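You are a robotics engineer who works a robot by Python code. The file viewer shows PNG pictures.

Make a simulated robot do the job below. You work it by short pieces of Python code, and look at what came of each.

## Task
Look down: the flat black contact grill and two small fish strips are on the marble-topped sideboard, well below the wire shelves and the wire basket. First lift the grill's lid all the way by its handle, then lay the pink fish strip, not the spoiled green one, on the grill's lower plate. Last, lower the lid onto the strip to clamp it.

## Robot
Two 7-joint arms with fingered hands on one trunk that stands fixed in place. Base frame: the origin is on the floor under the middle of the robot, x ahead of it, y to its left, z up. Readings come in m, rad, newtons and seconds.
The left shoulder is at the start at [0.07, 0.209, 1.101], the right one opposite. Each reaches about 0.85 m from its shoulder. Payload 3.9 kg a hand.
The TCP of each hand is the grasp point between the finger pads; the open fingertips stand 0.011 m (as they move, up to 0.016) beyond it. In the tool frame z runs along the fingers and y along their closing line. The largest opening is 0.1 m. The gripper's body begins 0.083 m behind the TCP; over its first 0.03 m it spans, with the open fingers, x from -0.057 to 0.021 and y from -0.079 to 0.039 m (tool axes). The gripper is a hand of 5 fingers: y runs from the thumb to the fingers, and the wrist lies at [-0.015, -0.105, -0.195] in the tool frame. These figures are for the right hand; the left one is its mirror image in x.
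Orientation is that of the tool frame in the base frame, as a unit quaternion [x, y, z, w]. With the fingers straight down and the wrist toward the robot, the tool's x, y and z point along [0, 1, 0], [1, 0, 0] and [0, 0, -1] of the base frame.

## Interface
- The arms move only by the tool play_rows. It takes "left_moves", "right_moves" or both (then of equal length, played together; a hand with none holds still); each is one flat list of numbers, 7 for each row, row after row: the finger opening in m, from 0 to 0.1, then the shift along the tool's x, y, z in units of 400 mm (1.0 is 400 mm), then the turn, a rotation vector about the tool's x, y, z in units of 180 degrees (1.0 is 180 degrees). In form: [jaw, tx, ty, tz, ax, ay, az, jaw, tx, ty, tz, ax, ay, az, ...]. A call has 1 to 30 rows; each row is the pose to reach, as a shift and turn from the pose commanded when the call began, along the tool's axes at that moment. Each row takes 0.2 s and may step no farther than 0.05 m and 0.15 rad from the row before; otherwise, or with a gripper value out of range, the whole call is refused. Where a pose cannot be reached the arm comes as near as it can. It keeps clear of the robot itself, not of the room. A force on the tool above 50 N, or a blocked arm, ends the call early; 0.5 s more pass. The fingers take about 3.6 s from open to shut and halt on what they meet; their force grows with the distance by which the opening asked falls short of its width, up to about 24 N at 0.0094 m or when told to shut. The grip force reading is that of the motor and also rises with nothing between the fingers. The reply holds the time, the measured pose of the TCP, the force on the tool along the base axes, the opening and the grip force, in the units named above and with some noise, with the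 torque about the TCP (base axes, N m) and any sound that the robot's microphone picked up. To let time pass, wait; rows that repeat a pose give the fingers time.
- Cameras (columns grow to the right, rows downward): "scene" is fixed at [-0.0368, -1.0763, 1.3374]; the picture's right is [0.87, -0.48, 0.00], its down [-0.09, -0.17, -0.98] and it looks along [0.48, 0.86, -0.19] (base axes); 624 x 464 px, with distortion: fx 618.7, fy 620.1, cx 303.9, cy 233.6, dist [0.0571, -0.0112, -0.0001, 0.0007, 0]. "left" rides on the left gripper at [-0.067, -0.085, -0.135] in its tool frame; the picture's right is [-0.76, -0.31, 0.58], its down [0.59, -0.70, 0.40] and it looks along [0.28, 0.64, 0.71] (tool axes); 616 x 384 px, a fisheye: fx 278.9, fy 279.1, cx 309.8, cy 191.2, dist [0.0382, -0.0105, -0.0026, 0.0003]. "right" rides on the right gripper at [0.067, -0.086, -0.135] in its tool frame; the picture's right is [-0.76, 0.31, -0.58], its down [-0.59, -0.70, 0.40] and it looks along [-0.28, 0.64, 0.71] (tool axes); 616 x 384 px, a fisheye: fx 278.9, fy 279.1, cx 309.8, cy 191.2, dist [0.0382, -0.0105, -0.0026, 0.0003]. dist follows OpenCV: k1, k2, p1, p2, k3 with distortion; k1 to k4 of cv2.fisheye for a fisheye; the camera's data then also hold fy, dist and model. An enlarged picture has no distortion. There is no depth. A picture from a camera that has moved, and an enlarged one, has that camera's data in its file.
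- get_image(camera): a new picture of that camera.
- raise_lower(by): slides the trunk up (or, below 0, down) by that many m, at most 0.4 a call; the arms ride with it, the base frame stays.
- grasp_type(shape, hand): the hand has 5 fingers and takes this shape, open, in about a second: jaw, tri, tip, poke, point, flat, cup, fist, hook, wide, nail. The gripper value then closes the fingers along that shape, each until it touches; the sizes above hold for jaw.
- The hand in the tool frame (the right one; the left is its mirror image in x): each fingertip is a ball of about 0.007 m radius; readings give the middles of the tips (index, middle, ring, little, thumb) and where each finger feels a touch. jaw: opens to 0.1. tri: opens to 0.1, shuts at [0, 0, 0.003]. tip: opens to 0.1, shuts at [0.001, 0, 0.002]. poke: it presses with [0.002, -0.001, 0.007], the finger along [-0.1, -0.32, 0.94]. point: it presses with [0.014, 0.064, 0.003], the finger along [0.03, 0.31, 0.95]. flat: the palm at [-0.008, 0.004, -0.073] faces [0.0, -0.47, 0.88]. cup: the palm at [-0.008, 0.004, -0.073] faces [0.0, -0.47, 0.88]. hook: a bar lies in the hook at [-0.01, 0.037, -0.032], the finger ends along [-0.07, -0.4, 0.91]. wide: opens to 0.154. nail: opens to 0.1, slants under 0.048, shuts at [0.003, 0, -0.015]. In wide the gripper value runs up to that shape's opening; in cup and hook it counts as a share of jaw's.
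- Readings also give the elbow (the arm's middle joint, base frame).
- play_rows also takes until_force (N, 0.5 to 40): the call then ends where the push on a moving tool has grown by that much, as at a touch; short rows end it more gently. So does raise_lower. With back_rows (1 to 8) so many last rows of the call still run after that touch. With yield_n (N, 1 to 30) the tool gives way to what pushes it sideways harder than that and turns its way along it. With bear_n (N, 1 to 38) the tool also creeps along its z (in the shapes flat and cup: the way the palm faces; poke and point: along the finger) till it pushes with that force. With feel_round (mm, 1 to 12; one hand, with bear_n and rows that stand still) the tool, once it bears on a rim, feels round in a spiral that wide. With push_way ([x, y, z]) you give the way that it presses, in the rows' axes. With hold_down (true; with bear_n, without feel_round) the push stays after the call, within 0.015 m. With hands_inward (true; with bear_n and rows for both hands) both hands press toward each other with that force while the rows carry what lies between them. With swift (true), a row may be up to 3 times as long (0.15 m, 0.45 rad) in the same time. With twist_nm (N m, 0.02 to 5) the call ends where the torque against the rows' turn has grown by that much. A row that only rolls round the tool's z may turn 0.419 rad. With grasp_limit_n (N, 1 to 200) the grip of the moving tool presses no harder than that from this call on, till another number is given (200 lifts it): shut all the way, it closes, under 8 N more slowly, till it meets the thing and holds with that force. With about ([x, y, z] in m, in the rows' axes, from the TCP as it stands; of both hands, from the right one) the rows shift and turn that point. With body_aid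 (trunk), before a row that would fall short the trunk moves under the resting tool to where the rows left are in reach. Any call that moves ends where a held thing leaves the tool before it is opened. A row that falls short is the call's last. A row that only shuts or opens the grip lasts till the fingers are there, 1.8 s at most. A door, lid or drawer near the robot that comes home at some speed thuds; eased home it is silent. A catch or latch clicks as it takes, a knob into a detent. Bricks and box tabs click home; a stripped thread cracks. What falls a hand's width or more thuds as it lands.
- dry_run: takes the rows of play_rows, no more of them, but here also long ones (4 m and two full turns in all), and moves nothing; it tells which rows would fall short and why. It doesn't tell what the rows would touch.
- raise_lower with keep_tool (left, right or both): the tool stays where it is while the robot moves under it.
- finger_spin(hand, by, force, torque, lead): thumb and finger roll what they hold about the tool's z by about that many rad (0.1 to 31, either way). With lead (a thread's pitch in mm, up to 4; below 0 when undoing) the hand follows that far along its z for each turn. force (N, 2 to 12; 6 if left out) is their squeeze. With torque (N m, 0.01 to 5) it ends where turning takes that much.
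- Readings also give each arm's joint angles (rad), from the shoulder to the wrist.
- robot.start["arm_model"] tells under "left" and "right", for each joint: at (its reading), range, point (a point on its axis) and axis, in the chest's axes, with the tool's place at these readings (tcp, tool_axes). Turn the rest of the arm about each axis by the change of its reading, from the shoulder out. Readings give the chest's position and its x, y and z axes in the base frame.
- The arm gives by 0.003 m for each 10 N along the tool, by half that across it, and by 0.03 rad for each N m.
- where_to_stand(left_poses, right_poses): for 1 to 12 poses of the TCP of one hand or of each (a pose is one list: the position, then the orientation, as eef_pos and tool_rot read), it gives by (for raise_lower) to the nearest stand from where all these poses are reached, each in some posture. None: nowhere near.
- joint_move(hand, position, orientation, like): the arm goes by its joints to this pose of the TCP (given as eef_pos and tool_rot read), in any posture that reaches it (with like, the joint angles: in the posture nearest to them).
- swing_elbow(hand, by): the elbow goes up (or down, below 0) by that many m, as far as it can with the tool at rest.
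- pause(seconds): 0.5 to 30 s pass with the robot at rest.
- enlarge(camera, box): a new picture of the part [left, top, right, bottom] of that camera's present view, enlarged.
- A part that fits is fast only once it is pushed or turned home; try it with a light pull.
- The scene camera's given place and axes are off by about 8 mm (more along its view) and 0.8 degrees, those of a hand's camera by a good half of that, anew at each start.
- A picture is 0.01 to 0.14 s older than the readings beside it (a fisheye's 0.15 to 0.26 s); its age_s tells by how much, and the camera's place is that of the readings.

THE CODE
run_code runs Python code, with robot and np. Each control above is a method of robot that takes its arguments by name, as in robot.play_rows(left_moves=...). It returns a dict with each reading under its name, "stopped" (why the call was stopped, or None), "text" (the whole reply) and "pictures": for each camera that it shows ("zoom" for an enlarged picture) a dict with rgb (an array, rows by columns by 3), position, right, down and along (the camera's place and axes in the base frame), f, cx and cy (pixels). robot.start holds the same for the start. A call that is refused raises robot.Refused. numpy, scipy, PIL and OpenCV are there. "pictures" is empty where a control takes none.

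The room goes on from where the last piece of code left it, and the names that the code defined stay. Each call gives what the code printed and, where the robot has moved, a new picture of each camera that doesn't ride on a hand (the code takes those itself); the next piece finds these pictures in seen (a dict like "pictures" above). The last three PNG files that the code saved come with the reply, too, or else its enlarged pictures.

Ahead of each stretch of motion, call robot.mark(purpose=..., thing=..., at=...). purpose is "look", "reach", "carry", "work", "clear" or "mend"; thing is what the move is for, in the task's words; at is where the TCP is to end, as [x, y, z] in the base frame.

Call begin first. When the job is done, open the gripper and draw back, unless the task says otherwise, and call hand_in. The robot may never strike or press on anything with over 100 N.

Request:
begin()

```text
The code runs in /workdir/runs/start0.
clock: 0.0
left_eef_pos: [0.4145, 0.1279, 1.415]
left_tool_rot: [0.707, 0.707, 0.001, 0.0]
left_ft_force: [0.5, 0.4, 0.1]
left_ft_torque: [0.0, -0.03, 0.0]
left_gripper_width: 0.0997
left_gripper_force: 0.0
left_shape: jaw
left_fingertips: [[-0.0063, 0.0551, 0.0001], [0.011, 0.0564, 0.0041], [0.0283, 0.0583, 0.0005], [0.0429, 0.0545, -0.0212], [-0.0003, -0.0577, 0.0021]]
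left_joint angles: [2.96, 0.421, 1.103, 1.094, -0.133, -2.227, 1.374]
left_elbow: [0.1349, 0.3012, 1.3687]
right_eef_pos: [0.403, -0.1607, 1.3519]
right_tool_rot: [0.707, 0.707, 0.001, 0.0]
right_ft_force: [0.1, 0.5, -0.7]
right_ft_torque: [-0.01, -0.01, -0.01]
right_gripper_width: 0.0997
right_gripper_force: 0.1
right_shape: jaw
right_fingertips: [[0.0055, 0.0555, -0.0003], [-0.0111, 0.0573, 0.0044], [-0.0278, 0.0564, -0.0001], [-0.0434, 0.0533, -0.0202], [0.0005, -0.0584, 0.0032]]
right_joint angles: [2.96, 0.698, 1.168, 1.487, -0.291, -2.14, 1.456]
right_elbow: [0.121, -0.3742, 1.3329]
trunk travel left (down, up): [-0.742, 0.098]
chest position: [-0.0001, -0.0015, 1.1023]
chest axes: [[1.0, 0.0, 0.0], [0.0, 1.0, 0.0], [0.0, 0.0, 1.0]]
at 0 s; pictures: scene
```

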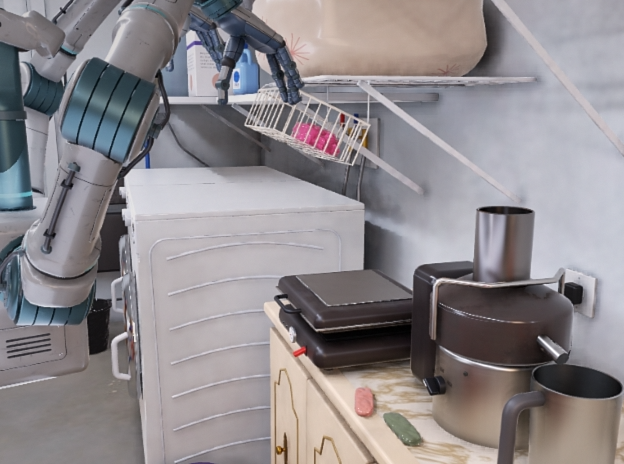

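```python
from PIL import Image
import json
print(robot.start.keys())
print(robot.start['arm_model'])
p=robot.start['pictures']['scene']
print({k:v for k,v in p.items() if k!='rgb'})
def save(img,name,s=1):
    im=Image.fromarray(img)
    if s!=1: im=im.resize((int(im.width*s),int(im.height*s)),Image.LANCZOS)
    im.save(name)
r=robot.enlarge(camera='scene',box=[250,250,450,400]); z1=r['pictures']['zoom']; print(r['text']); print({k:v for k,v in z1.items() if k!='rgb'}, z1['rgb'].shape)
save(z1['rgb'],'z1.png')
L0=robot.get_image(camera='left')['pictures']['left']; R0=robot.get_image(camera='right')['pictures']['right']
save(L0['rgb'],'l0.png',2); save(R0['rgb'],'r0.png',2)
print({k:v for k,v in L0.items() if k!='rgb'});print({k:v for k,v in R0.items() if k!='rgb'})
```

```text
dict_keys(['stopped', 'text', 'clock', 'left_eef_pos', 'left_tool_rot', 'left_ft_force', 'left_ft_torque', 'left_gripper_width', 'left_gripper_force', 'left_shape', 'left_fingertips', 'left_joint angles', 'left_elbow', 'right_eef_pos', 'right_tool_rot', 'right_ft_force', 'right_ft_torque', 'right_gripper_width', 'right_gripper_force', 'right_shape', 'right_fingertips', 'right_joint angles', 'right_elbow', 'trunk travel left (down, up)', 'chest position', 'chest axes', 'pictures', 'arm_model'])
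{'left': {'at': [2.96008, 0.42045, 1.10287, 1.09467, -0.13212, -2.22687, 1.37427], 'range': [[-1.15192, 2.96706], [-0.40143, 2.56563], [-2.56563, 2.56563], [0.03491, 2.51327], [-2.86234, 2.86234], [-2.86234, 2.86234], [-3.00197, 3.00197]], 'point': [[0.07, 0.1395, 0.0], [0.07, 0.2087, 0.0], [0.0842, 0.244, 0.0776], [0.1326, 0.3022, 0.2669], [0.187, 0.2661, 0.3577], [0.308, 0.1431, 0.5084], [0.3411, 0.1431, 0.4645]], 'axis': [[0.0, -1.0, 0.0], [-0.9836, 0.0, 0.1805], [-0.1648, -0.4081, -0.8979], [0.8446, 0.4118, -0.3422], [-0.5283, 0.537, -0.6576], [-0.9793, -0.1689, -0.1117], [-0.6019, 0.0, 0.7986]], 'slides': [False, False, False, False, False, False, False], 'tcp': [0.4132, 0.1281, 0.3134], 'tool_axes': [[0.0001, 1.0, 0.0001], [1.0, -0.0001, 0.0001], [0.0001, 0.0001, -1.0]]}, 'right': {'at': [2.96008, 0.69866, 1.16693, 1.4865, -0.29147, -2.1389, 1.45508], 'range': [[-1.15192, 2.96706], [-0.40143, 2.56563], [-2.56563, 2.56563], [0.03491, 2.51327], [-2.86234, 2.86234], [-2.86234, 2.86234], [-3.00197, 3.00197]], 'point': [[0.07, -0.1395, 0.0], [0.07, -0.2087, 0.0], [0.0819, -0.2643, 0.0651], [0.1245, -0.3732, 0.2322], [0.1816, -0.3241, 0.3149], [0.2968, -0.1758, 0.446], [0.3299, -0.1758, 0.402]], 'axis': [[0.0, -1.0, 0.0], [0.9836, 0.0, -0.1805], [0.1382, -0.6431, 0.7532], [-0.8588, 0.301, 0.4146], [0.5032, 0.6475, 0.5723], [0.9879, -0.1, 0.1183], [0.602, 0.0011, -0.7985]], 'slides': [False, False, False, False, False, False, False], 'tcp': [0.4021, -0.1606, 0.251], 'tool_axes': [[-0.0001, 1.0, 0.0013], [1.0, 0.0001, 0.0003], [0.0003, 0.0013, -1.0]]}}
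{'position': array([-0.0368, -1.0763,  1.3374]), 'right': array([ 0.8746, -0.4849,  0.    ]), 'down': array([-0.0921, -0.166 , -0.9818]), 'along': array([ 0.4761,  0.8587, -0.1899]), 'f': 618.7, 'cx': 303.9, 'cy': 233.6, 'fy': 620.1, 'dist': array([ 0.0571, -0.0112, -0.0001,  0.0007,  0.    ]), 'model': 'radial', 'age_s': 0.072}
3.08 times; it has an f, cx and cy of its own
{'position': array([-0.0368, -1.0763,  1.3374]), 'right': array([ 0.8746, -0.4849,  0.    ]), 'down': array([-0.0921, -0.166 , -0.9818]), 'along': array([ 0.4761,  0.8587, -0.1899]), 'f': 1904.0, 'cx': 170.9, 'cy': -50.4, 'age_s': 0.072} (458, 624, 3)
{'position': array([0.3281, 0.0615, 1.5484]), 'right': array([-0.3062, -0.7581, -0.5759]), 'down': array([-0.7031,  0.5878, -0.4   ]), 'along': array([ 0.6417,  0.2825, -0.7129]), 'f': 278.9, 'cx': 309.8, 'cy': 191.2, 'fy': 279.1, 'dist': array([ 0.0382, -0.0105, -0.0026,  0.0003]), 'model': 'fisheye', 'age_s': 0.229}
{'position': array([ 0.3165, -0.0944,  1.4849]), 'right': array([ 0.3072, -0.7577,  0.5759]), 'down': array([-0.7031, -0.5884, -0.3992]), 'along': array([ 0.6413, -0.2823, -0.7135]), 'f': 278.9, 'cx': 309.8, 'cy': 191.2, 'fy': 279.1, 'dist': array([ 0.0382, -0.0105, -0.0026,  0.0003]), 'model': 'fisheye', 'age_s': 0.238}
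at 0 s; pictures: z1.png, l0.png, r0.png
```

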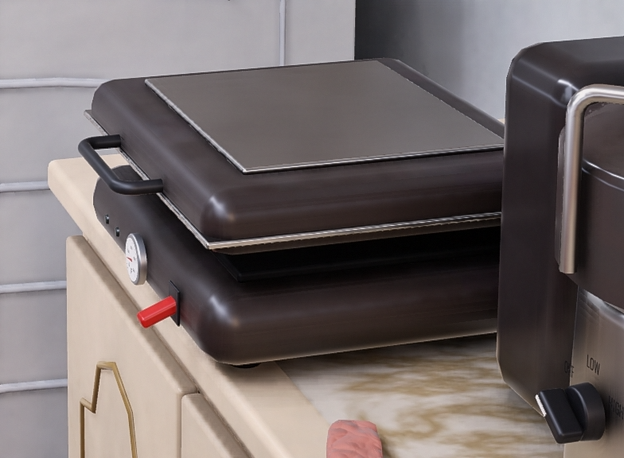

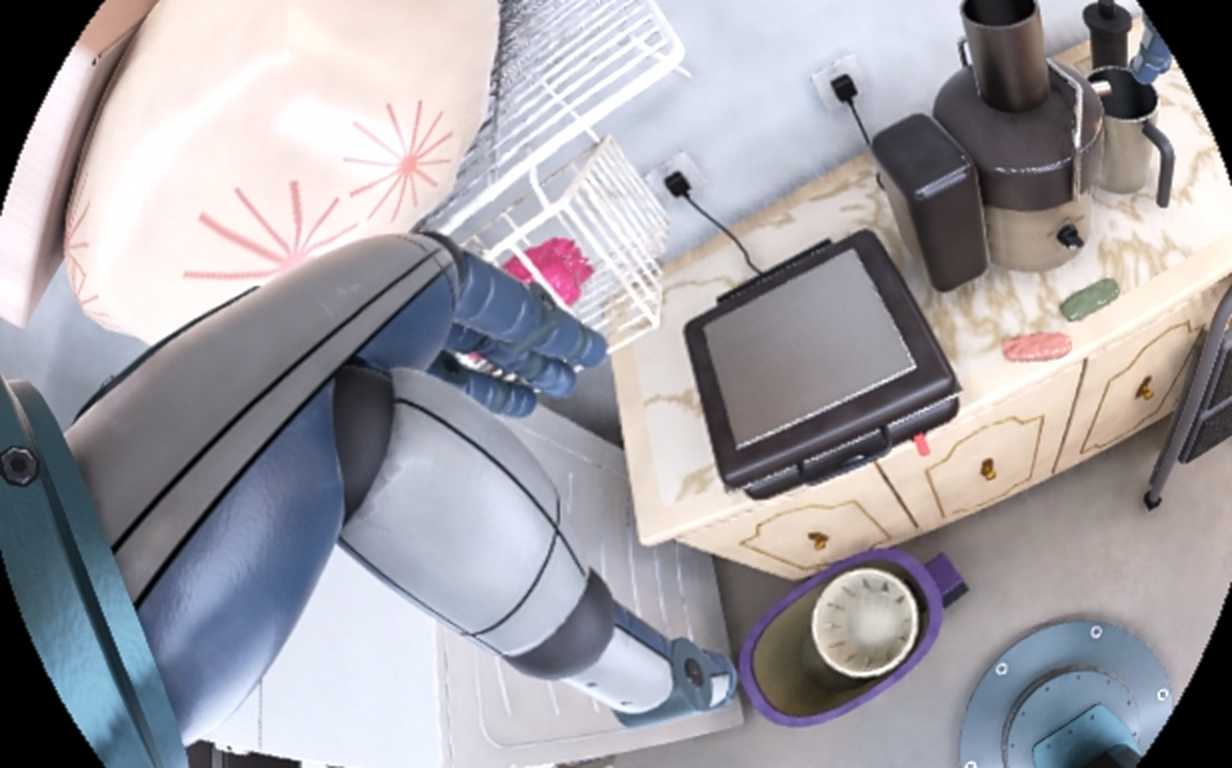

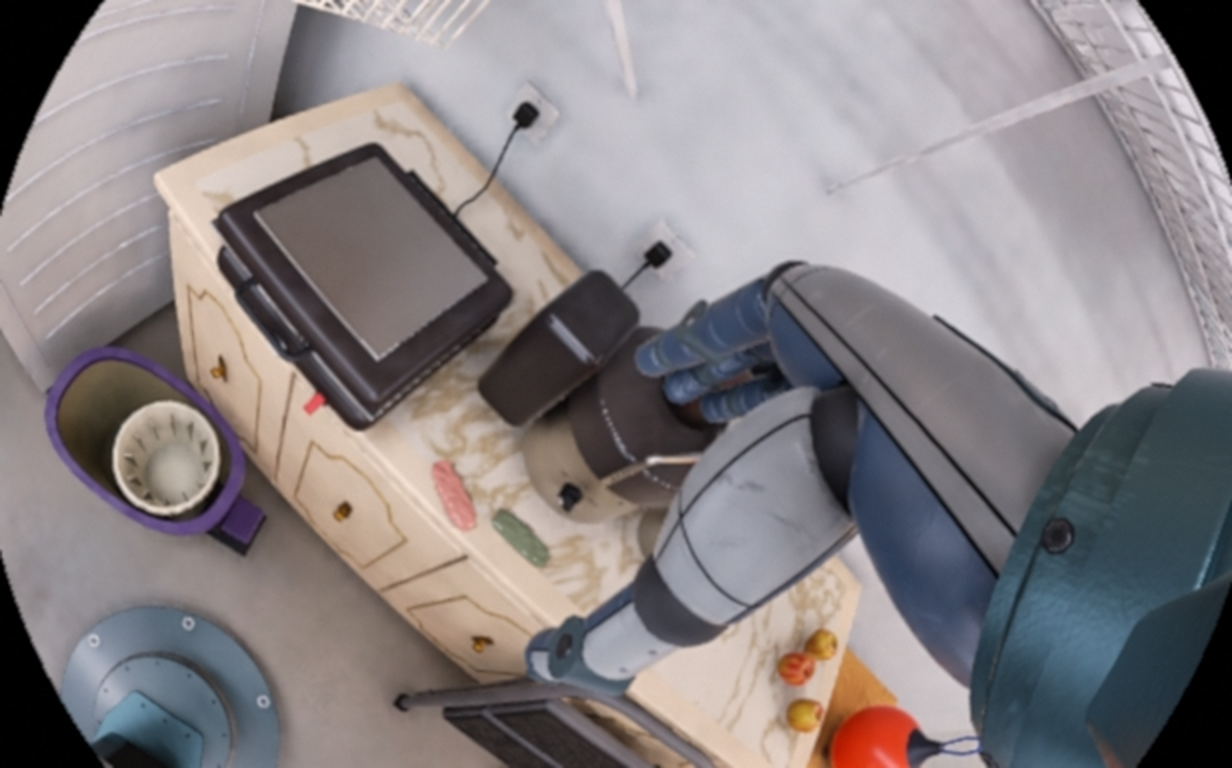

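```python
import cv2
from scipy.spatial.transform import Rotation as Rot
from scipy.optimize import least_squares
np.set_printoptions(precision=4,suppress=True,linewidth=160)
def ray(c,u,v):
    f=c['f'];fy=c.get('fy',f)
    K=np.array([[f,0,c['cx']],[0,fy,c['cy']],[0,0,1.]])
    pt=np.array([[[u,v]]],float)
    m=c.get('model')
    if m=='fisheye': x,y=cv2.fisheye.undistortPoints(pt,K,np.array(c['dist'],float))[0,0]
    elif m=='radial': x,y=cv2.undistortPoints(pt,K,np.array(c['dist'],float))[0,0]
    else: x,y=(u-c['cx'])/f,(v-c['cy'])/fy
    d=x*np.array(c['right'])+y*np.array(c['down'])+np.array(c['along'])
    return np.array(c['position'],float),d/np.linalg.norm(d)
def proj(c,P):
    P=np.atleast_2d(P)-np.array(c['position'])
    X=P@np.array(c['right']);Y=P@np.array(c['down']);Z=P@np.array(c['along'])
    f=c['f'];fy=c.get('fy',f);m=c.get('model')
    if m=='fisheye':
        r=np.hypot(X,Y);th=np.arctan2(r,Z);k=c['dist']
        td=th*(1+k[0]*th**2+k[1]*th**4+k[2]*th**6+k[3]*th**8);x=X/r*td;y=Y/r*td
    else:
        x=X/Z;y=Y/Z
        if m=='radial':
            k=c['dist'];r2=x*x+y*y;s=1+k[0]*r2+k[1]*r2*r2
            x,y=x*s+2*k[2]*x*y+k[3]*(r2+2*x*x),y*s+k[2]*(r2+2*y*y)+2*k[3]*x*y
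    return np.c_[x*f+c['cx'],y*fy+c['cy']]
def tri(obs):
    A=np.zeros((3,3));b=np.zeros(3);rs=[ray(*o) for o in obs]
    for o,d in rs:
        M=np.eye(3)-np.outer(d,d);A+=M;b+=M@o
    P=np.linalg.solve(A,b)
    return P,[round(float(np.linalg.norm(np.cross(P-o,d))),4) for o,d in rs]
def onz(c,u,v,z):
    o,d=ray(c,u,v);return o+d*(z-o[2])/d[2]
def zoom(cam,box,name,s=2):
    z=robot.enlarge(camera=cam,box=box)['pictures']['zoom'];save(z['rgb'],name,s);return z
zl=zoom('left',[330,100,580,260],'zl.png')
zr=zoom('right',[70,60,330,230],'zr.png')
zs=zoom('scene',[260,255,440,390],'zs.png')
for z in (zl,zr,zs): print({k:v for k,v in z.items() if k!='rgb'},z['rgb'].shape)
```

```text
{'position': array([0.3281, 0.0615, 1.5484]), 'right': array([-0.3062, -0.7581, -0.5759]), 'down': array([-0.7031,  0.5878, -0.4   ]), 'along': array([ 0.6417,  0.2825, -0.7129]), 'f': 441.9, 'cx': -32.3, 'cy': 336.7, 'age_s': 0.229} (616, 616, 3)
{'position': array([ 0.3165, -0.0944,  1.4849]), 'right': array([ 0.3072, -0.7577,  0.5759]), 'down': array([-0.7031, -0.5884, -0.3992]), 'along': array([ 0.6413, -0.2823, -0.7135]), 'f': 465.9, 'cx': 579.6, 'cy': 423.7, 'age_s': 0.238} (616, 616, 3)
{'position': array([-0.0368, -1.0763,  1.3374]), 'right': array([ 0.8746, -0.4849,  0.    ]), 'down': array([-0.0921, -0.166 , -0.9818]), 'along': array([ 0.4761,  0.8587, -0.1899]), 'f': 2114.0, 'cx': 155.2, 'cy': -72.9, 'age_s': 0.072} (458, 624, 3)
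at 0 s; pictures: zl.png, zr.png, zs.png
```

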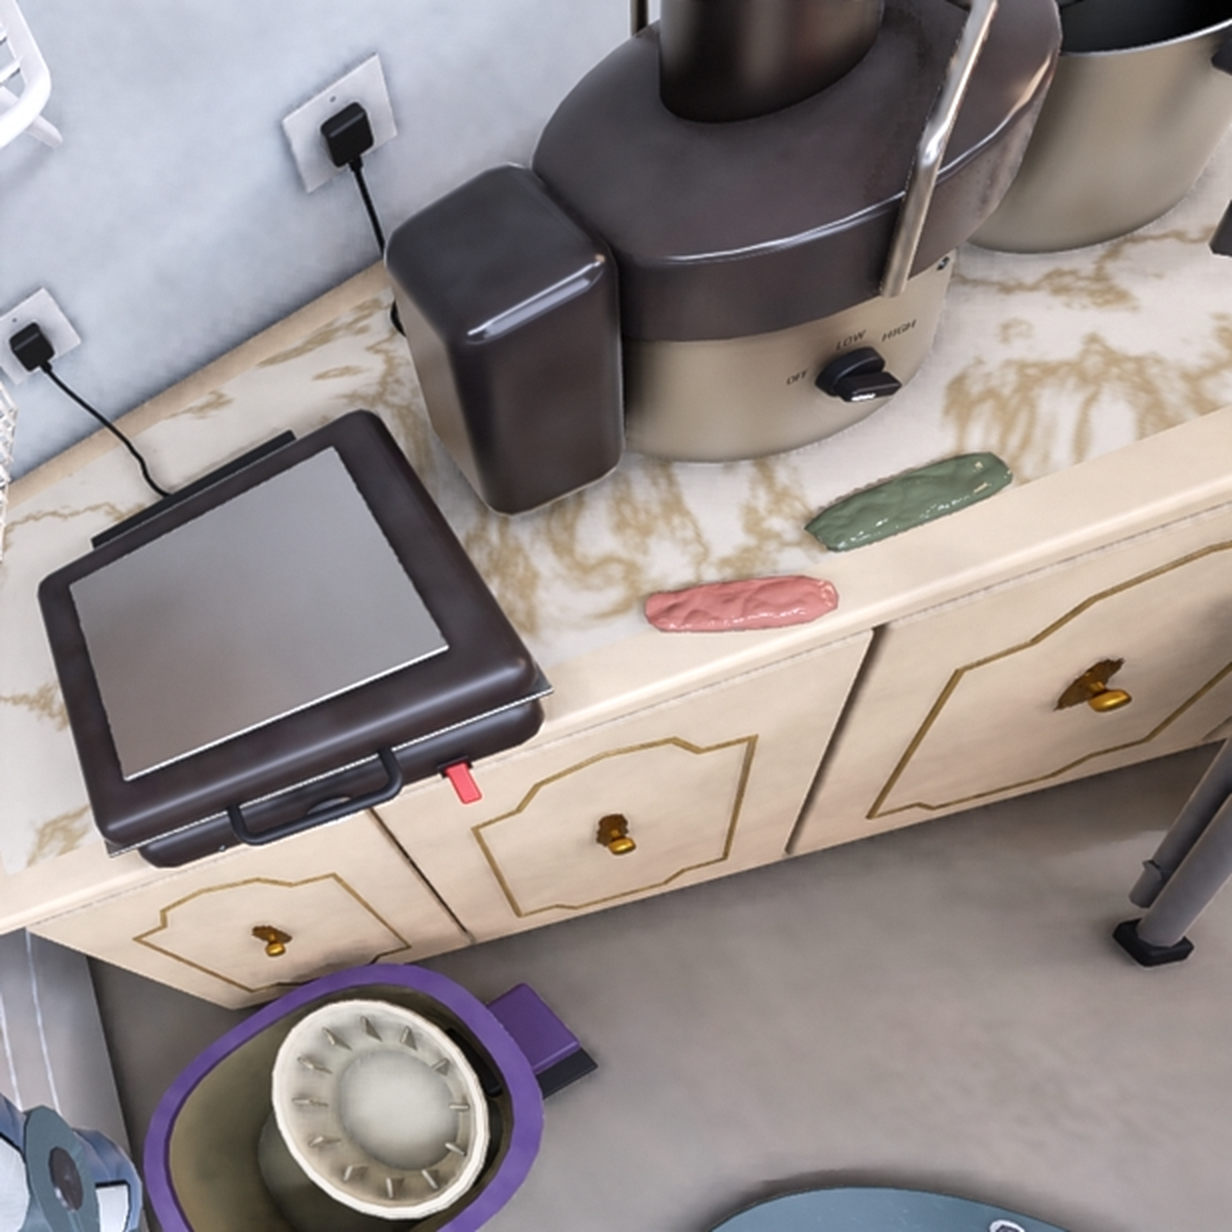

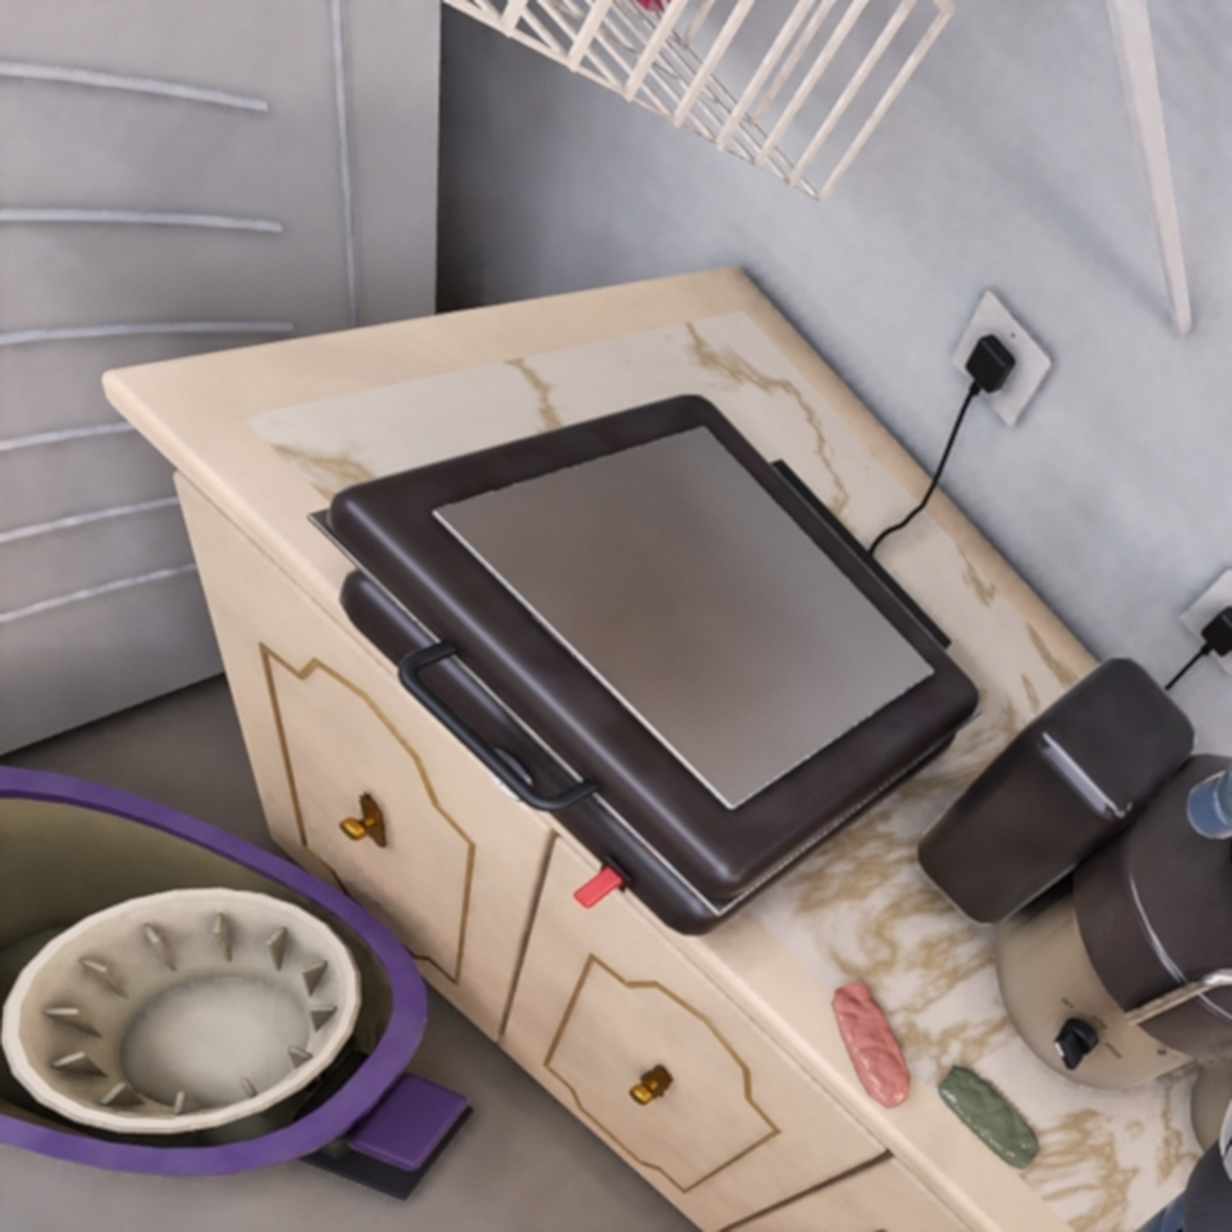

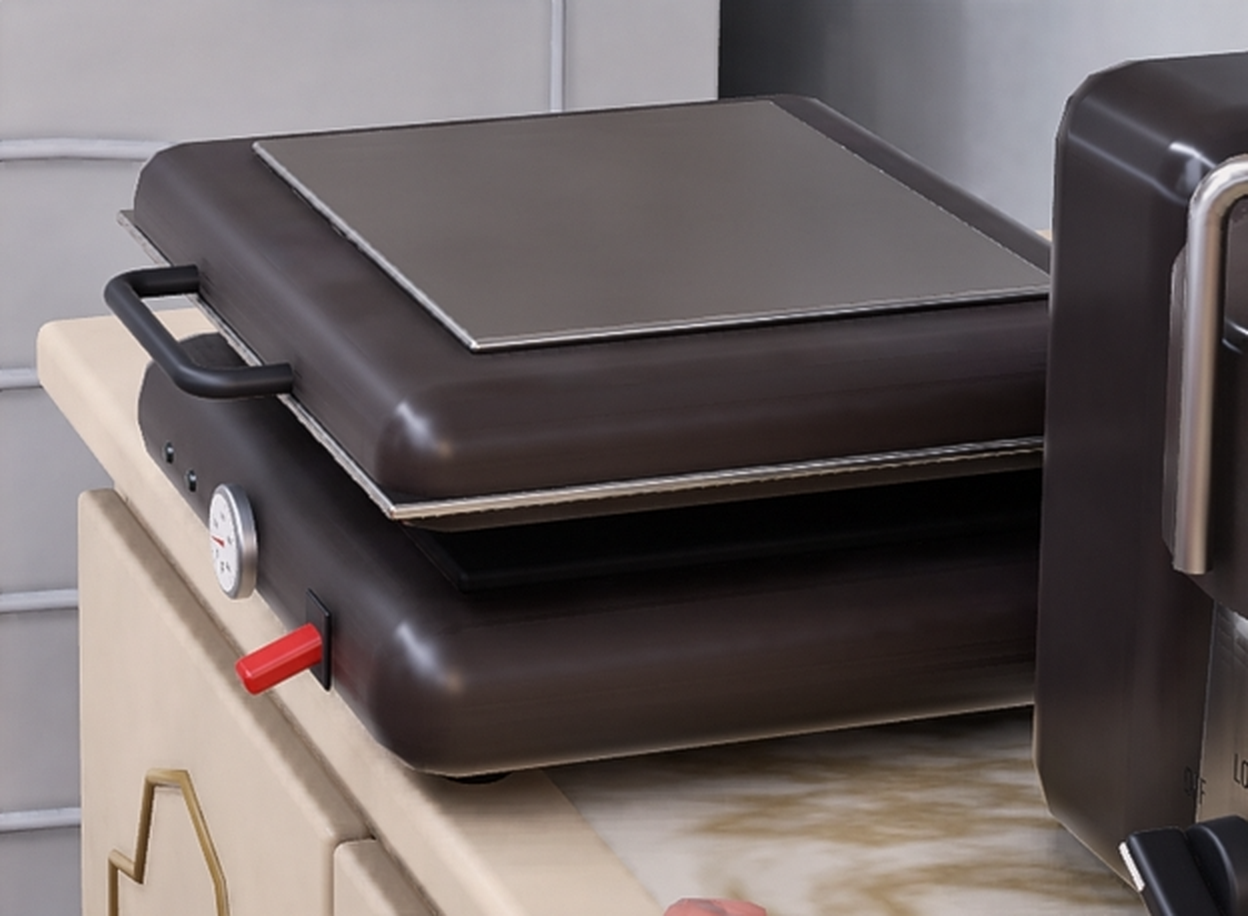

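```python
def h(c,U,V,s=2): return (c,(U+.5)/s-.5,(V+.5)/s-.5)
pts={
'plateFR':[h(zl,448,648),h(zr,732,808),h(zs,474,347)],
'plateFL':[h(zl,126,779),h(zr,434,511),h(zs,254,145)],
'plateBL':[h(zl,71,584),h(zr,705,426),h(zs,768,100)],
'plateBR':[h(zl,333,447),h(zr,934,672)],
'rimFR':[h(zl,552,690),h(zr,719,914),h(zs,393,512)],
'rimFL':[h(zl,108,855),h(zr,309,516),h(zs,119,214)],
'hrootR':[h(zl,384,750),h(zr,592,786),h(zs,291,378)],
'hrootL':[h(zl,233,808),h(zr,452,648),h(zs,197,279)],
'hcornR':[h(zl,395,790),h(zr,543,803),h(zs,192,382)],
'hcornL':[h(zl,246,840),h(zr,406,672),h(zs,118,290)],
'redtip':[h(zl,471,798),h(zr,583,899),h(zs,247,676)],
'hingeL':[h(zl,93,541),h(zr,780,461)],
'hingeR':[h(zl,292,432),h(zr,950,640)],
'pinkL':[h(zl,645,610),h(zr,848,985)],
'pinkR':[h(zl,838,596),h(zr,897,1105)],
'knob':[h(zl,622,846),h(zr,641,1094)],
'knob2':[h(zl,275,948),h(zr,353,828)],
'plug1':[h(zl,30,345),h(zr,988,362)],
}
P={}
for k,o in pts.items():
    P[k],e=tri(o);print(k,P[k],e, tri(o[:2])[0])
```

```text
plateFR [ 0.6031 -0.0397  0.955 ] [0.0032, 0.0072, 0.0087] [ 0.6171 -0.0421  0.9362]
plateFL [0.6506 0.1832 0.9589] [0.0063, 0.0099, 0.0107] [0.6817 0.1967 0.916 ]
plateBL [0.8346 0.1398 0.9626] [0.0063, 0.0072, 0.0075] [0.8745 0.1492 0.9246]
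plateBR [ 0.8104 -0.0857  0.9361] [0.0001, 0.0001] [ 0.8104 -0.0857  0.9361]
rimFR [ 0.5579 -0.071   0.9208] [0.0027, 0.0076, 0.0094] [ 0.5688 -0.0742  0.9054]
rimFL [0.6231 0.2316 0.9251] [0.0071, 0.0112, 0.0118] [0.6568 0.2519 0.8712]
hrootR [0.5788 0.0285 0.929 ] [0.0039, 0.0083, 0.0092] [0.5959 0.0289 0.9007]
hrootL [0.6008 0.132  0.9303] [0.0051, 0.0104, 0.0102] [0.6258 0.1405 0.889 ]
hcornR [0.552  0.0395 0.9293] [0.0036, 0.01, 0.0113] [0.568  0.04   0.9036]
hcornL [0.5749 0.1366 0.929 ] [0.006, 0.0106, 0.0113] [0.6003 0.1463 0.8837]
redtip [0.5499 0.0011 0.8464] [0.003, 0.0092, 0.0107] [ 0.5632 -0.0003  0.8234]
hingeL [0.9384 0.1139 0.883 ] [0.0002, 0.0002] [0.9384 0.1139 0.883 ]
hingeR [ 0.8725 -0.0794  0.9092] [0.0005, 0.0005] [ 0.8725 -0.0794  0.9092]
pinkL [ 0.6141 -0.1733  0.8202] [0.002, 0.002] [ 0.6141 -0.1733  0.8202]
pinkR [ 0.5512 -0.2456  0.8356] [0.0028, 0.0028] [ 0.5512 -0.2456  0.8356]
knob [ 0.5668 -0.1076  0.4639] [0.0047, 0.0047] [ 0.5668 -0.1076  0.4639]
knob2 [0.6556 0.245  0.4287] [0.0034, 0.0034] [0.6556 0.245  0.4287]
plug1 [1.1443 0.0468 0.9575] [0.0041, 0.0041] [1.1443 0.0468 0.9575]
at 0 s; pictures: none, as the robot has not moved
```

```python
zs2=zoom('scene',[170,0,400,180],'zs2.png')
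zl2=zoom('left',[200,0,400,200],'zl2.png')
zs3=zoom('scene',[320,360,460,464],'zs3.png')
```

```text
at 0 s; pictures: zs2.png, zl2.png, zs3.png
```

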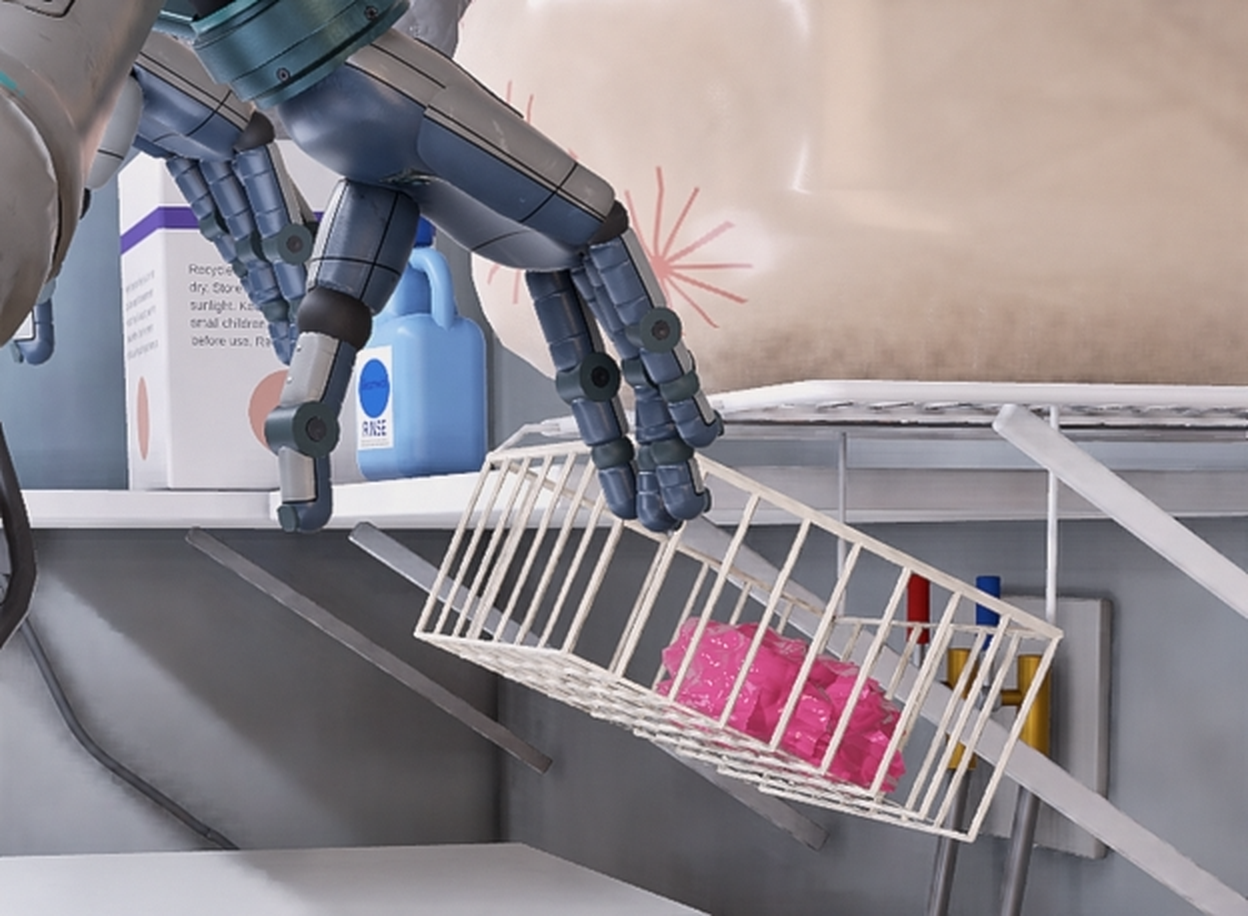

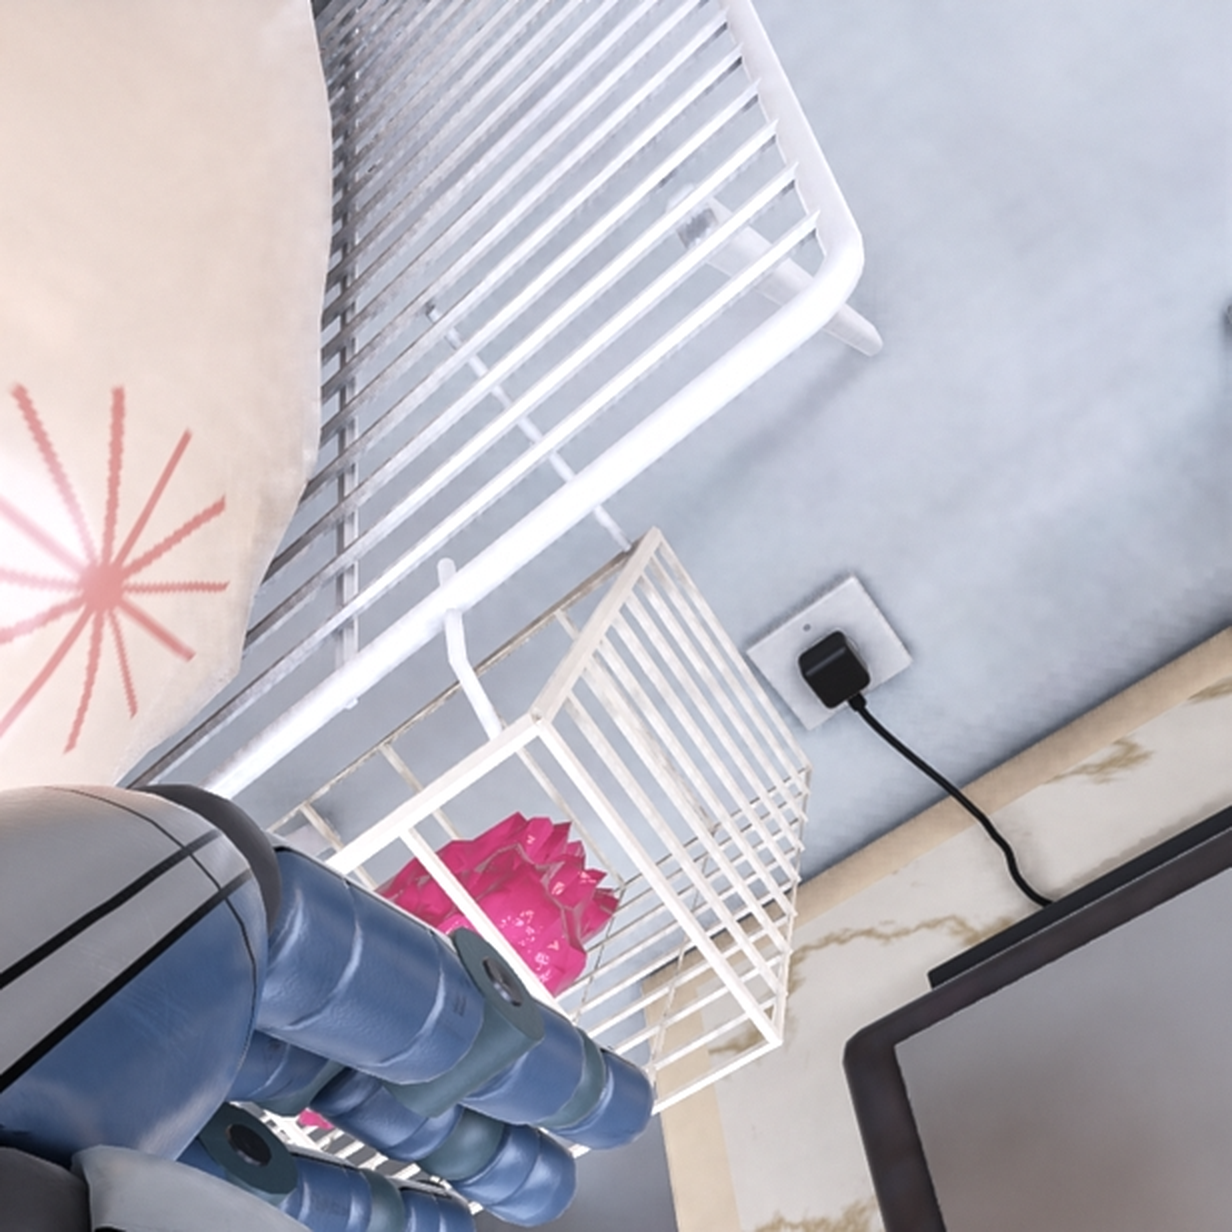

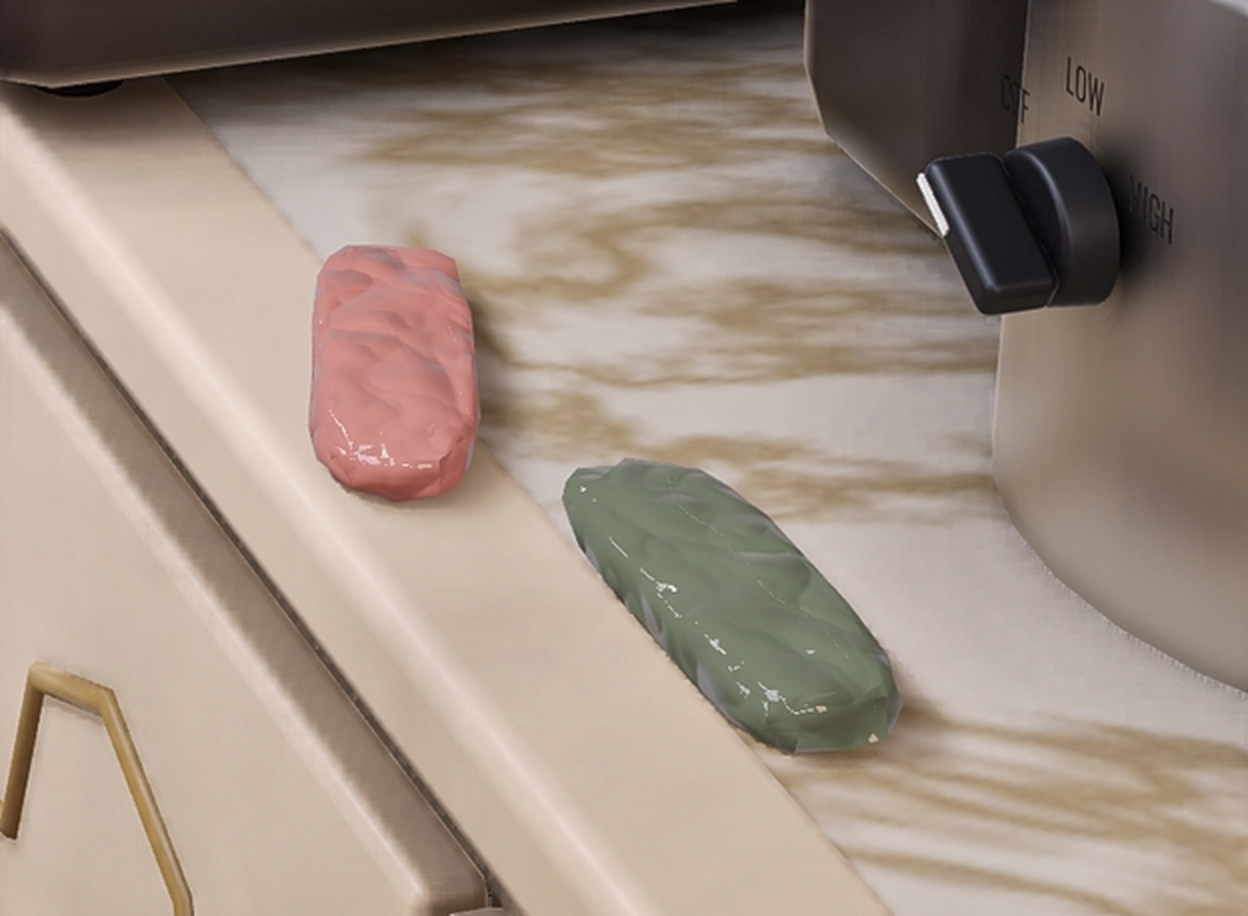

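```python
S0=robot.start['pictures']['scene']
for c in (zl,zl2,L0): c['cam']='left'
for c in (zr,R0): c['cam']='right'
for c in (zs,zs2,zs3,z1,S0): c['cam']='scene'
CORR={k:np.zeros(6) for k in ('left','right','scene')}
def cc(c,corr=None):
    x=(corr or CORR)[c['cam']]
    R=np.c_[c['right'],c['down'],c['along']]
    R2=R@Rot.from_rotvec(x[3:]).as_matrix()
    d=dict(c);d['position']=np.array(c['position'])+R@x[:3];d['right'],d['down'],d['along']=R2.T
    return d
def ctri(obs): return tri([(cc(o[0]),o[1],o[2]) for o in obs])
pts['basketBRlow']=[h(zl2,810,770),h(zr,822,199),h(zs2,972,838)]
pts['basketBRtop']=[h(zl2,655,531),h(zr,951,10),h(zs2,1060,635)]
pts['basketFRlow']=[h(zl2,778,1042),h(zs2,615,678)]
pts['pinkL']=[h(zl,645,610),h(zr,848,985),h(zs3,395,252)]
pts['pinkR']=[h(zl,838,596),h(zr,897,1105),h(zs3,390,478)]
pts['greenR']=[h(zl,1005,465),h(zr,1030,1160),h(zs3,845,728)]
pts['jknob']=[h(zl,863,397),h(zr,1060,1052),h(zs3,932,204)]
pts['LOW']=[h(zl,851,339),h(zs3,1085,86)]
pts['HIGH']=[h(zl,899,330),h(zr,1114,1050),h(zs3,1148,208)]
pts['brace']=[h(zl2,876,348),h(zr,1183,330),(S0,517,200)]
pts['doorgap']=[h(zr,553,836),h(zs,355,842)]
pts['barend']=[h(zl,893,292),h(zr,1130,1020),h(zs,1192,570)]
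pts['bolt1']=[h(L0,1096,632),h(R0,188,623)]
pts['bolt2']=[h(L0,1002,668),h(R0,94,640)]
pts['bolt3']=[h(L0,1163,694),h(R0,264,702)]
pts['plug2']=[h(L0,843,87),h(R0,658,254),(S0,573,292)]
del pts['doorgap']
def pose(r,hand): return np.array(r[hand+'_eef_pos']),Rot.from_quat(r[hand+'_tool_rot'])
pr,Rr=pose(robot.start,'right');pl,Rl=pose(robot.start,'left')
known=[(h(zs2,309,512),pr+Rr.apply([0,-0.058,0.003]),1.5),(h(zs2,37,347),pl+Rl.apply([0,-0.058,0.003]),1.5),
       (h(zl2,612,1103),pl+Rl.apply([-0.006,0.056,0.0]),1.5),(h(R0,654,358),pr+Rr.apply([0.006,0.056,0.0]),1.5)]
loose={'pinkL','pinkR','greenR','brace','plug2','hcornR','hcornL','barend','plug1'}
def extra(Q):
    r=[(Q['plateFR'][2]-Q['plateFL'][2])/.0005,(Q['plateBR'][2]-Q['plateBL'][2])/.0005,(Q['rimFR'][2]-Q['rimFL'][2])/.0005,(Q['hingeL'][2]-Q['hingeR'][2])/.001,(Q['knob'][2]-Q['knob2'][2])/.002,
       (Q['bolt1'][2]-Q['bolt2'][2])/.001,(Q['bolt1'][2]-Q['bolt3'][2])/.001,(Q['bolt1'][2]-.02)/.02,
       (np.hypot(*Q['bolt1'][:2])-np.hypot(*Q['bolt2'][:2]))/.002,(np.hypot(*Q['bolt1'][:2])-np.hypot(*Q['bolt3'][:2]))/.002]
    r+=list((Q['plateFR']-Q['plateFL']-Q['plateBR']+Q['plateBL'])/.0005)
    return r
def BA(verbose=True):
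    global P
    names=list(pts);cams=list(CORR)
    x0=np.r_[np.concatenate([CORR[c] for c in cams]),np.concatenate([ctri(pts[k])[0] for k in names])]
    def res(x,show=False):
        corr={c:x[6*i:6*i+6] for i,c in enumerate(cams)};Q={k:x[18+3*i:21+3*i] for i,k in enumerate(names)}
        r=[]
        for c in cams:
            s=1 if c=='scene' else .55
            r+=list(corr[c][:3]/(s*np.array([.005,.005,.008])))+list(corr[c][3:]/(s*np.radians(.6)))
        for k in names:
            e=[]
            for c,u,v in pts[k]:
                d=proj(cc(c,corr),Q[k])[0]-[u,v];sg=max(0.7,c['f']/1200)*(3 if k in loose else 1)
                r+=list(d/sg);e.append(round(float(np.linalg.norm(d)),1))
            if show: print(k,Q[k],e)
        for (c,u,v),X,mm in known:
            d=proj(cc(c,corr),X)[0]-[u,v];sg=c['f']*mm*1e-3/np.linalg.norm(X-c['position'])
            r+=list(d/sg)
            if show: print('known',d,sg)
        r+=extra(Q)
        return np.array(r)
    s=least_squares(res,x0,loss='soft_l1',x_scale=.01)
    for i,c in enumerate(cams): CORR[c]=s.x[6*i:6*i+6];print(c,CORR[c][:3],np.degrees(CORR[c][3:]))
    P={k:s.x[18+3*i:21+3*i] for i,k in enumerate(names)}
    res(s.x,verbose);print(s.cost)
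BA()
```

```text
left [-0.0019 -0.0001  0.0077] [-0.0059 -0.1079  0.0107]
right [ 0.0006 -0.002  -0.0112] [ 0.0504 -0.1405  0.2851]
scene [ 0.0017 -0.0015 -0.0002] [-0.5126  0.7614 -0.1088]
plateFR [ 0.6184 -0.0357  0.9381] [0.0, 0.2, 0.7]
plateFL [0.6715 0.1965 0.9382] [0.3, 0.3, 0.8]
plateBL [0.8637 0.1524 0.9404] [0.7, 0.4, 0.3]
plateBR [ 0.8106 -0.0797  0.9403] [0.5, 0.4]
rimFR [ 0.5713 -0.068   0.9039] [0.2, 0.1, 0.4]
rimFL [0.6425 0.2463 0.9039] [0.7, 0.4, 0.4]
hrootR [0.5939 0.0349 0.9109] [0.1, 0.3, 1.2]
hrootL [0.6183 0.1421 0.9109] [0.7, 0.3, 0.5]
hcornR [0.5667 0.0461 0.9115] [0.3, 0.8, 2.2]
hcornL [0.5913 0.1469 0.9097] [0.7, 0.6, 0.8]
redtip [0.5636 0.0065 0.8276] [0.3, 0.2, 0.5]
hingeL [0.921  0.1159 0.9056] [0.4, 0.3]
hingeR [ 0.8791 -0.0739  0.9057] [0.6, 0.8]
pinkL [ 0.6197 -0.169   0.811 ] [0.5, 0.4, 1.0]
pinkR [ 0.5617 -0.2486  0.8089] [0.3, 0.5, 0.5]
knob [ 0.5678 -0.1     0.4672] [0.3, 0.2]
knob2 [0.6462 0.2442 0.4672] [0.2, 0.1]
plug1 [1.132  0.0514 0.9697] [0.9, 0.8]
basketBRlow [0.7556 0.0853 1.214 ] [0.5, 0.6, 0.3]
basketBRtop [0.7943 0.076  1.3021] [0.9, 0.8, 0.8]
basketFRlow [0.589  0.1281 1.283 ] [0.3, 13.4]
greenR [ 0.5798 -0.3661  0.8079] [0.4, 1.4, 2.4]
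jknob [ 0.6354 -0.3217  0.8804] [0.4, 1.2, 0.3]
LOW [ 0.6612 -0.3343  0.9041] [0.1, 0.2]
HIGH [ 0.6552 -0.3593  0.8906] [0.1, 0.1, 0.4]
brace [ 1.1151 -0.0686  1.1239] [1.6, 1.4, 1.9]
barend [ 0.6423 -0.3308  0.9609] [0.1, 0.1, 0.4]
bolt1 [ 0.2744 -0.027   0.8877] [6.4, 3.8]
bolt2 [0.263  0.0796 0.8877] [15.1, 33.4]
bolt3 [ 0.2495 -0.1192  0.8876] [49.2, 3.9]
plug2 [ 1.0697 -0.2706  0.9645] [0.2, 0.7, 0.3]
known [ 0.431  -0.5635] 2.4102226806167217
known [ 0.9741 -0.7927] 1.88428586317479
known [-1.4289  1.4675] 5.122614273424473
known [-0.3843  0.0823] 2.0509321670064673
223.27077728954228
at 0 s; pictures: none, as the robot has not moved
```

```python
for c,U,V in [(L0,1096,632),(L0,1002,668),(L0,1163,694),(R0,188,623),(R0,94,640),(R0,264,702)]:
    o=h(c,U,V);print(onz(cc(o[0]),o[1],o[2],0.02))
```

```text
[ 0.1739 -0.1748  0.02  ]
[0.2366 0.0658 0.02  ]
[-0.067  -0.2455  0.02  ]
[0.2378 0.0726 0.02  ]
[0.0594 0.2454 0.02  ]
[ 0.1767 -0.1724  0.02  ]
at 0 s; pictures: none, as the robot has not moved
```

```python
pts['bolt1']=[h(L0,1096,632),h(R0,264,702)]
pts['bolt2']=[h(L0,1002,668),h(R0,188,623)]
del pts['bolt3']; del pts['basketFRlow']
def extra(Q):
    r=[(Q['plateFR'][2]-Q['plateFL'][2])/.0005,(Q['plateBR'][2]-Q['plateBL'][2])/.0005,(Q['rimFR'][2]-Q['rimFL'][2])/.0005,(Q['hingeL'][2]-Q['hingeR'][2])/.001,(Q['knob'][2]-Q['knob2'][2])/.002,
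       (Q['bolt1'][2]-Q['bolt2'][2])/.001,(Q['bolt1'][2]-.02)/.015,
       (np.hypot(*Q['bolt1'][:2])-np.hypot(*Q['bolt2'][:2]))/.002]
    r+=list((Q['plateFR']-Q['plateFL']-Q['plateBR']+Q['plateBL'])/.0005)
    return r
BA()
zl3=zoom('left',[345,105,445,165],'zl3.png')
zr3=zoom('right',[180,65,270,165],'zr3.png')
zl4=zoom('left',[390,200,470,255],'zl4.png')
for c in (zl3,zl4): c['cam']='left'
zr3['cam']='right'
```

```text
left [-0.0014  0.0007  0.0069] [ 0.0284 -0.1348 -0.0154]
right [ 0.0008 -0.0019 -0.011 ] [ 0.0321 -0.1398  0.2364]
scene [ 0.0021 -0.0017 -0.002 ] [-0.5401  0.7592 -0.0355]
plateFR [ 0.6183 -0.0361  0.9374] [0.1, 0.3, 0.7]
plateFL [0.6714 0.1963 0.9375] [0.2, 0.2, 0.6]
plateBL [0.8641 0.1523 0.9394] [0.6, 0.3, 0.2]
plateBR [ 0.8109 -0.08    0.9394] [0.4, 0.3]
rimFR [ 0.5711 -0.0684  0.9033] [0.1, 0.1, 0.3]
rimFL [0.6424 0.246  0.9033] [0.6, 0.5, 0.3]
hrootR [0.5938 0.0345 0.9102] [0.2, 0.3, 1.4]
hrootL [0.6182 0.1419 0.9102] [0.9, 0.3, 0.6]
hcornR [0.5665 0.0457 0.911 ] [0.4, 0.9, 2.0]
hcornL [0.5911 0.1466 0.909 ] [0.8, 0.7, 0.8]
redtip [0.5634 0.0061 0.827 ] [0.2, 0.2, 0.5]
hingeL [0.9216 0.1158 0.9044] [0.4, 0.3]
hingeR [ 0.8797 -0.0743  0.9046] [0.6, 0.8]
pinkL [ 0.6196 -0.1695  0.8103] [0.5, 0.4, 1.2]
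pinkR [ 0.5616 -0.2493  0.8082] [0.3, 0.4, 0.3]
knob [ 0.5683 -0.1008  0.4633] [0.2, 0.2]
knob2 [0.6469 0.2447 0.4633] [0.2, 0.2]
plug1 [1.1335 0.0513 0.9684] [1.1, 1.0]
basketBRlow [0.756  0.0852 1.2134] [0.6, 0.6, 0.6]
basketBRtop [0.7951 0.076  1.3015] [0.8, 1.0, 0.5]
greenR [ 0.5797 -0.3668  0.8071] [0.5, 1.3, 2.1]
jknob [ 0.6353 -0.3225  0.8796] [0.4, 1.0, 0.3]
LOW [ 0.6612 -0.3352  0.9033] [0.1, 0.3]
HIGH [ 0.6552 -0.3601  0.8898] [0.1, 0.2, 0.6]
brace [ 1.1163 -0.0689  1.1232] [1.4, 1.2, 1.8]
barend [ 0.6422 -0.3316  0.9603] [0.2, 0.2, 0.4]
bolt1 [ 0.1759 -0.1737  0.0258] [0.2, 0.2]
bolt2 [0.2376 0.0682 0.0258] [0.6, 0.5]
plug2 [ 1.0706 -0.2712  0.9634] [0.4, 0.7, 0.2]
known [-0.2398 -0.1521] 2.4102226806167217
known [ 0.4341 -0.294 ] 1.88428586317479
known [-2.7727 -0.7493] 5.122614273424473
known [-0.5657 -0.0956] 2.0509321670064673
14.591991391611769
at 0 s; pictures: zl3.png, zr3.png, zl4.png
```

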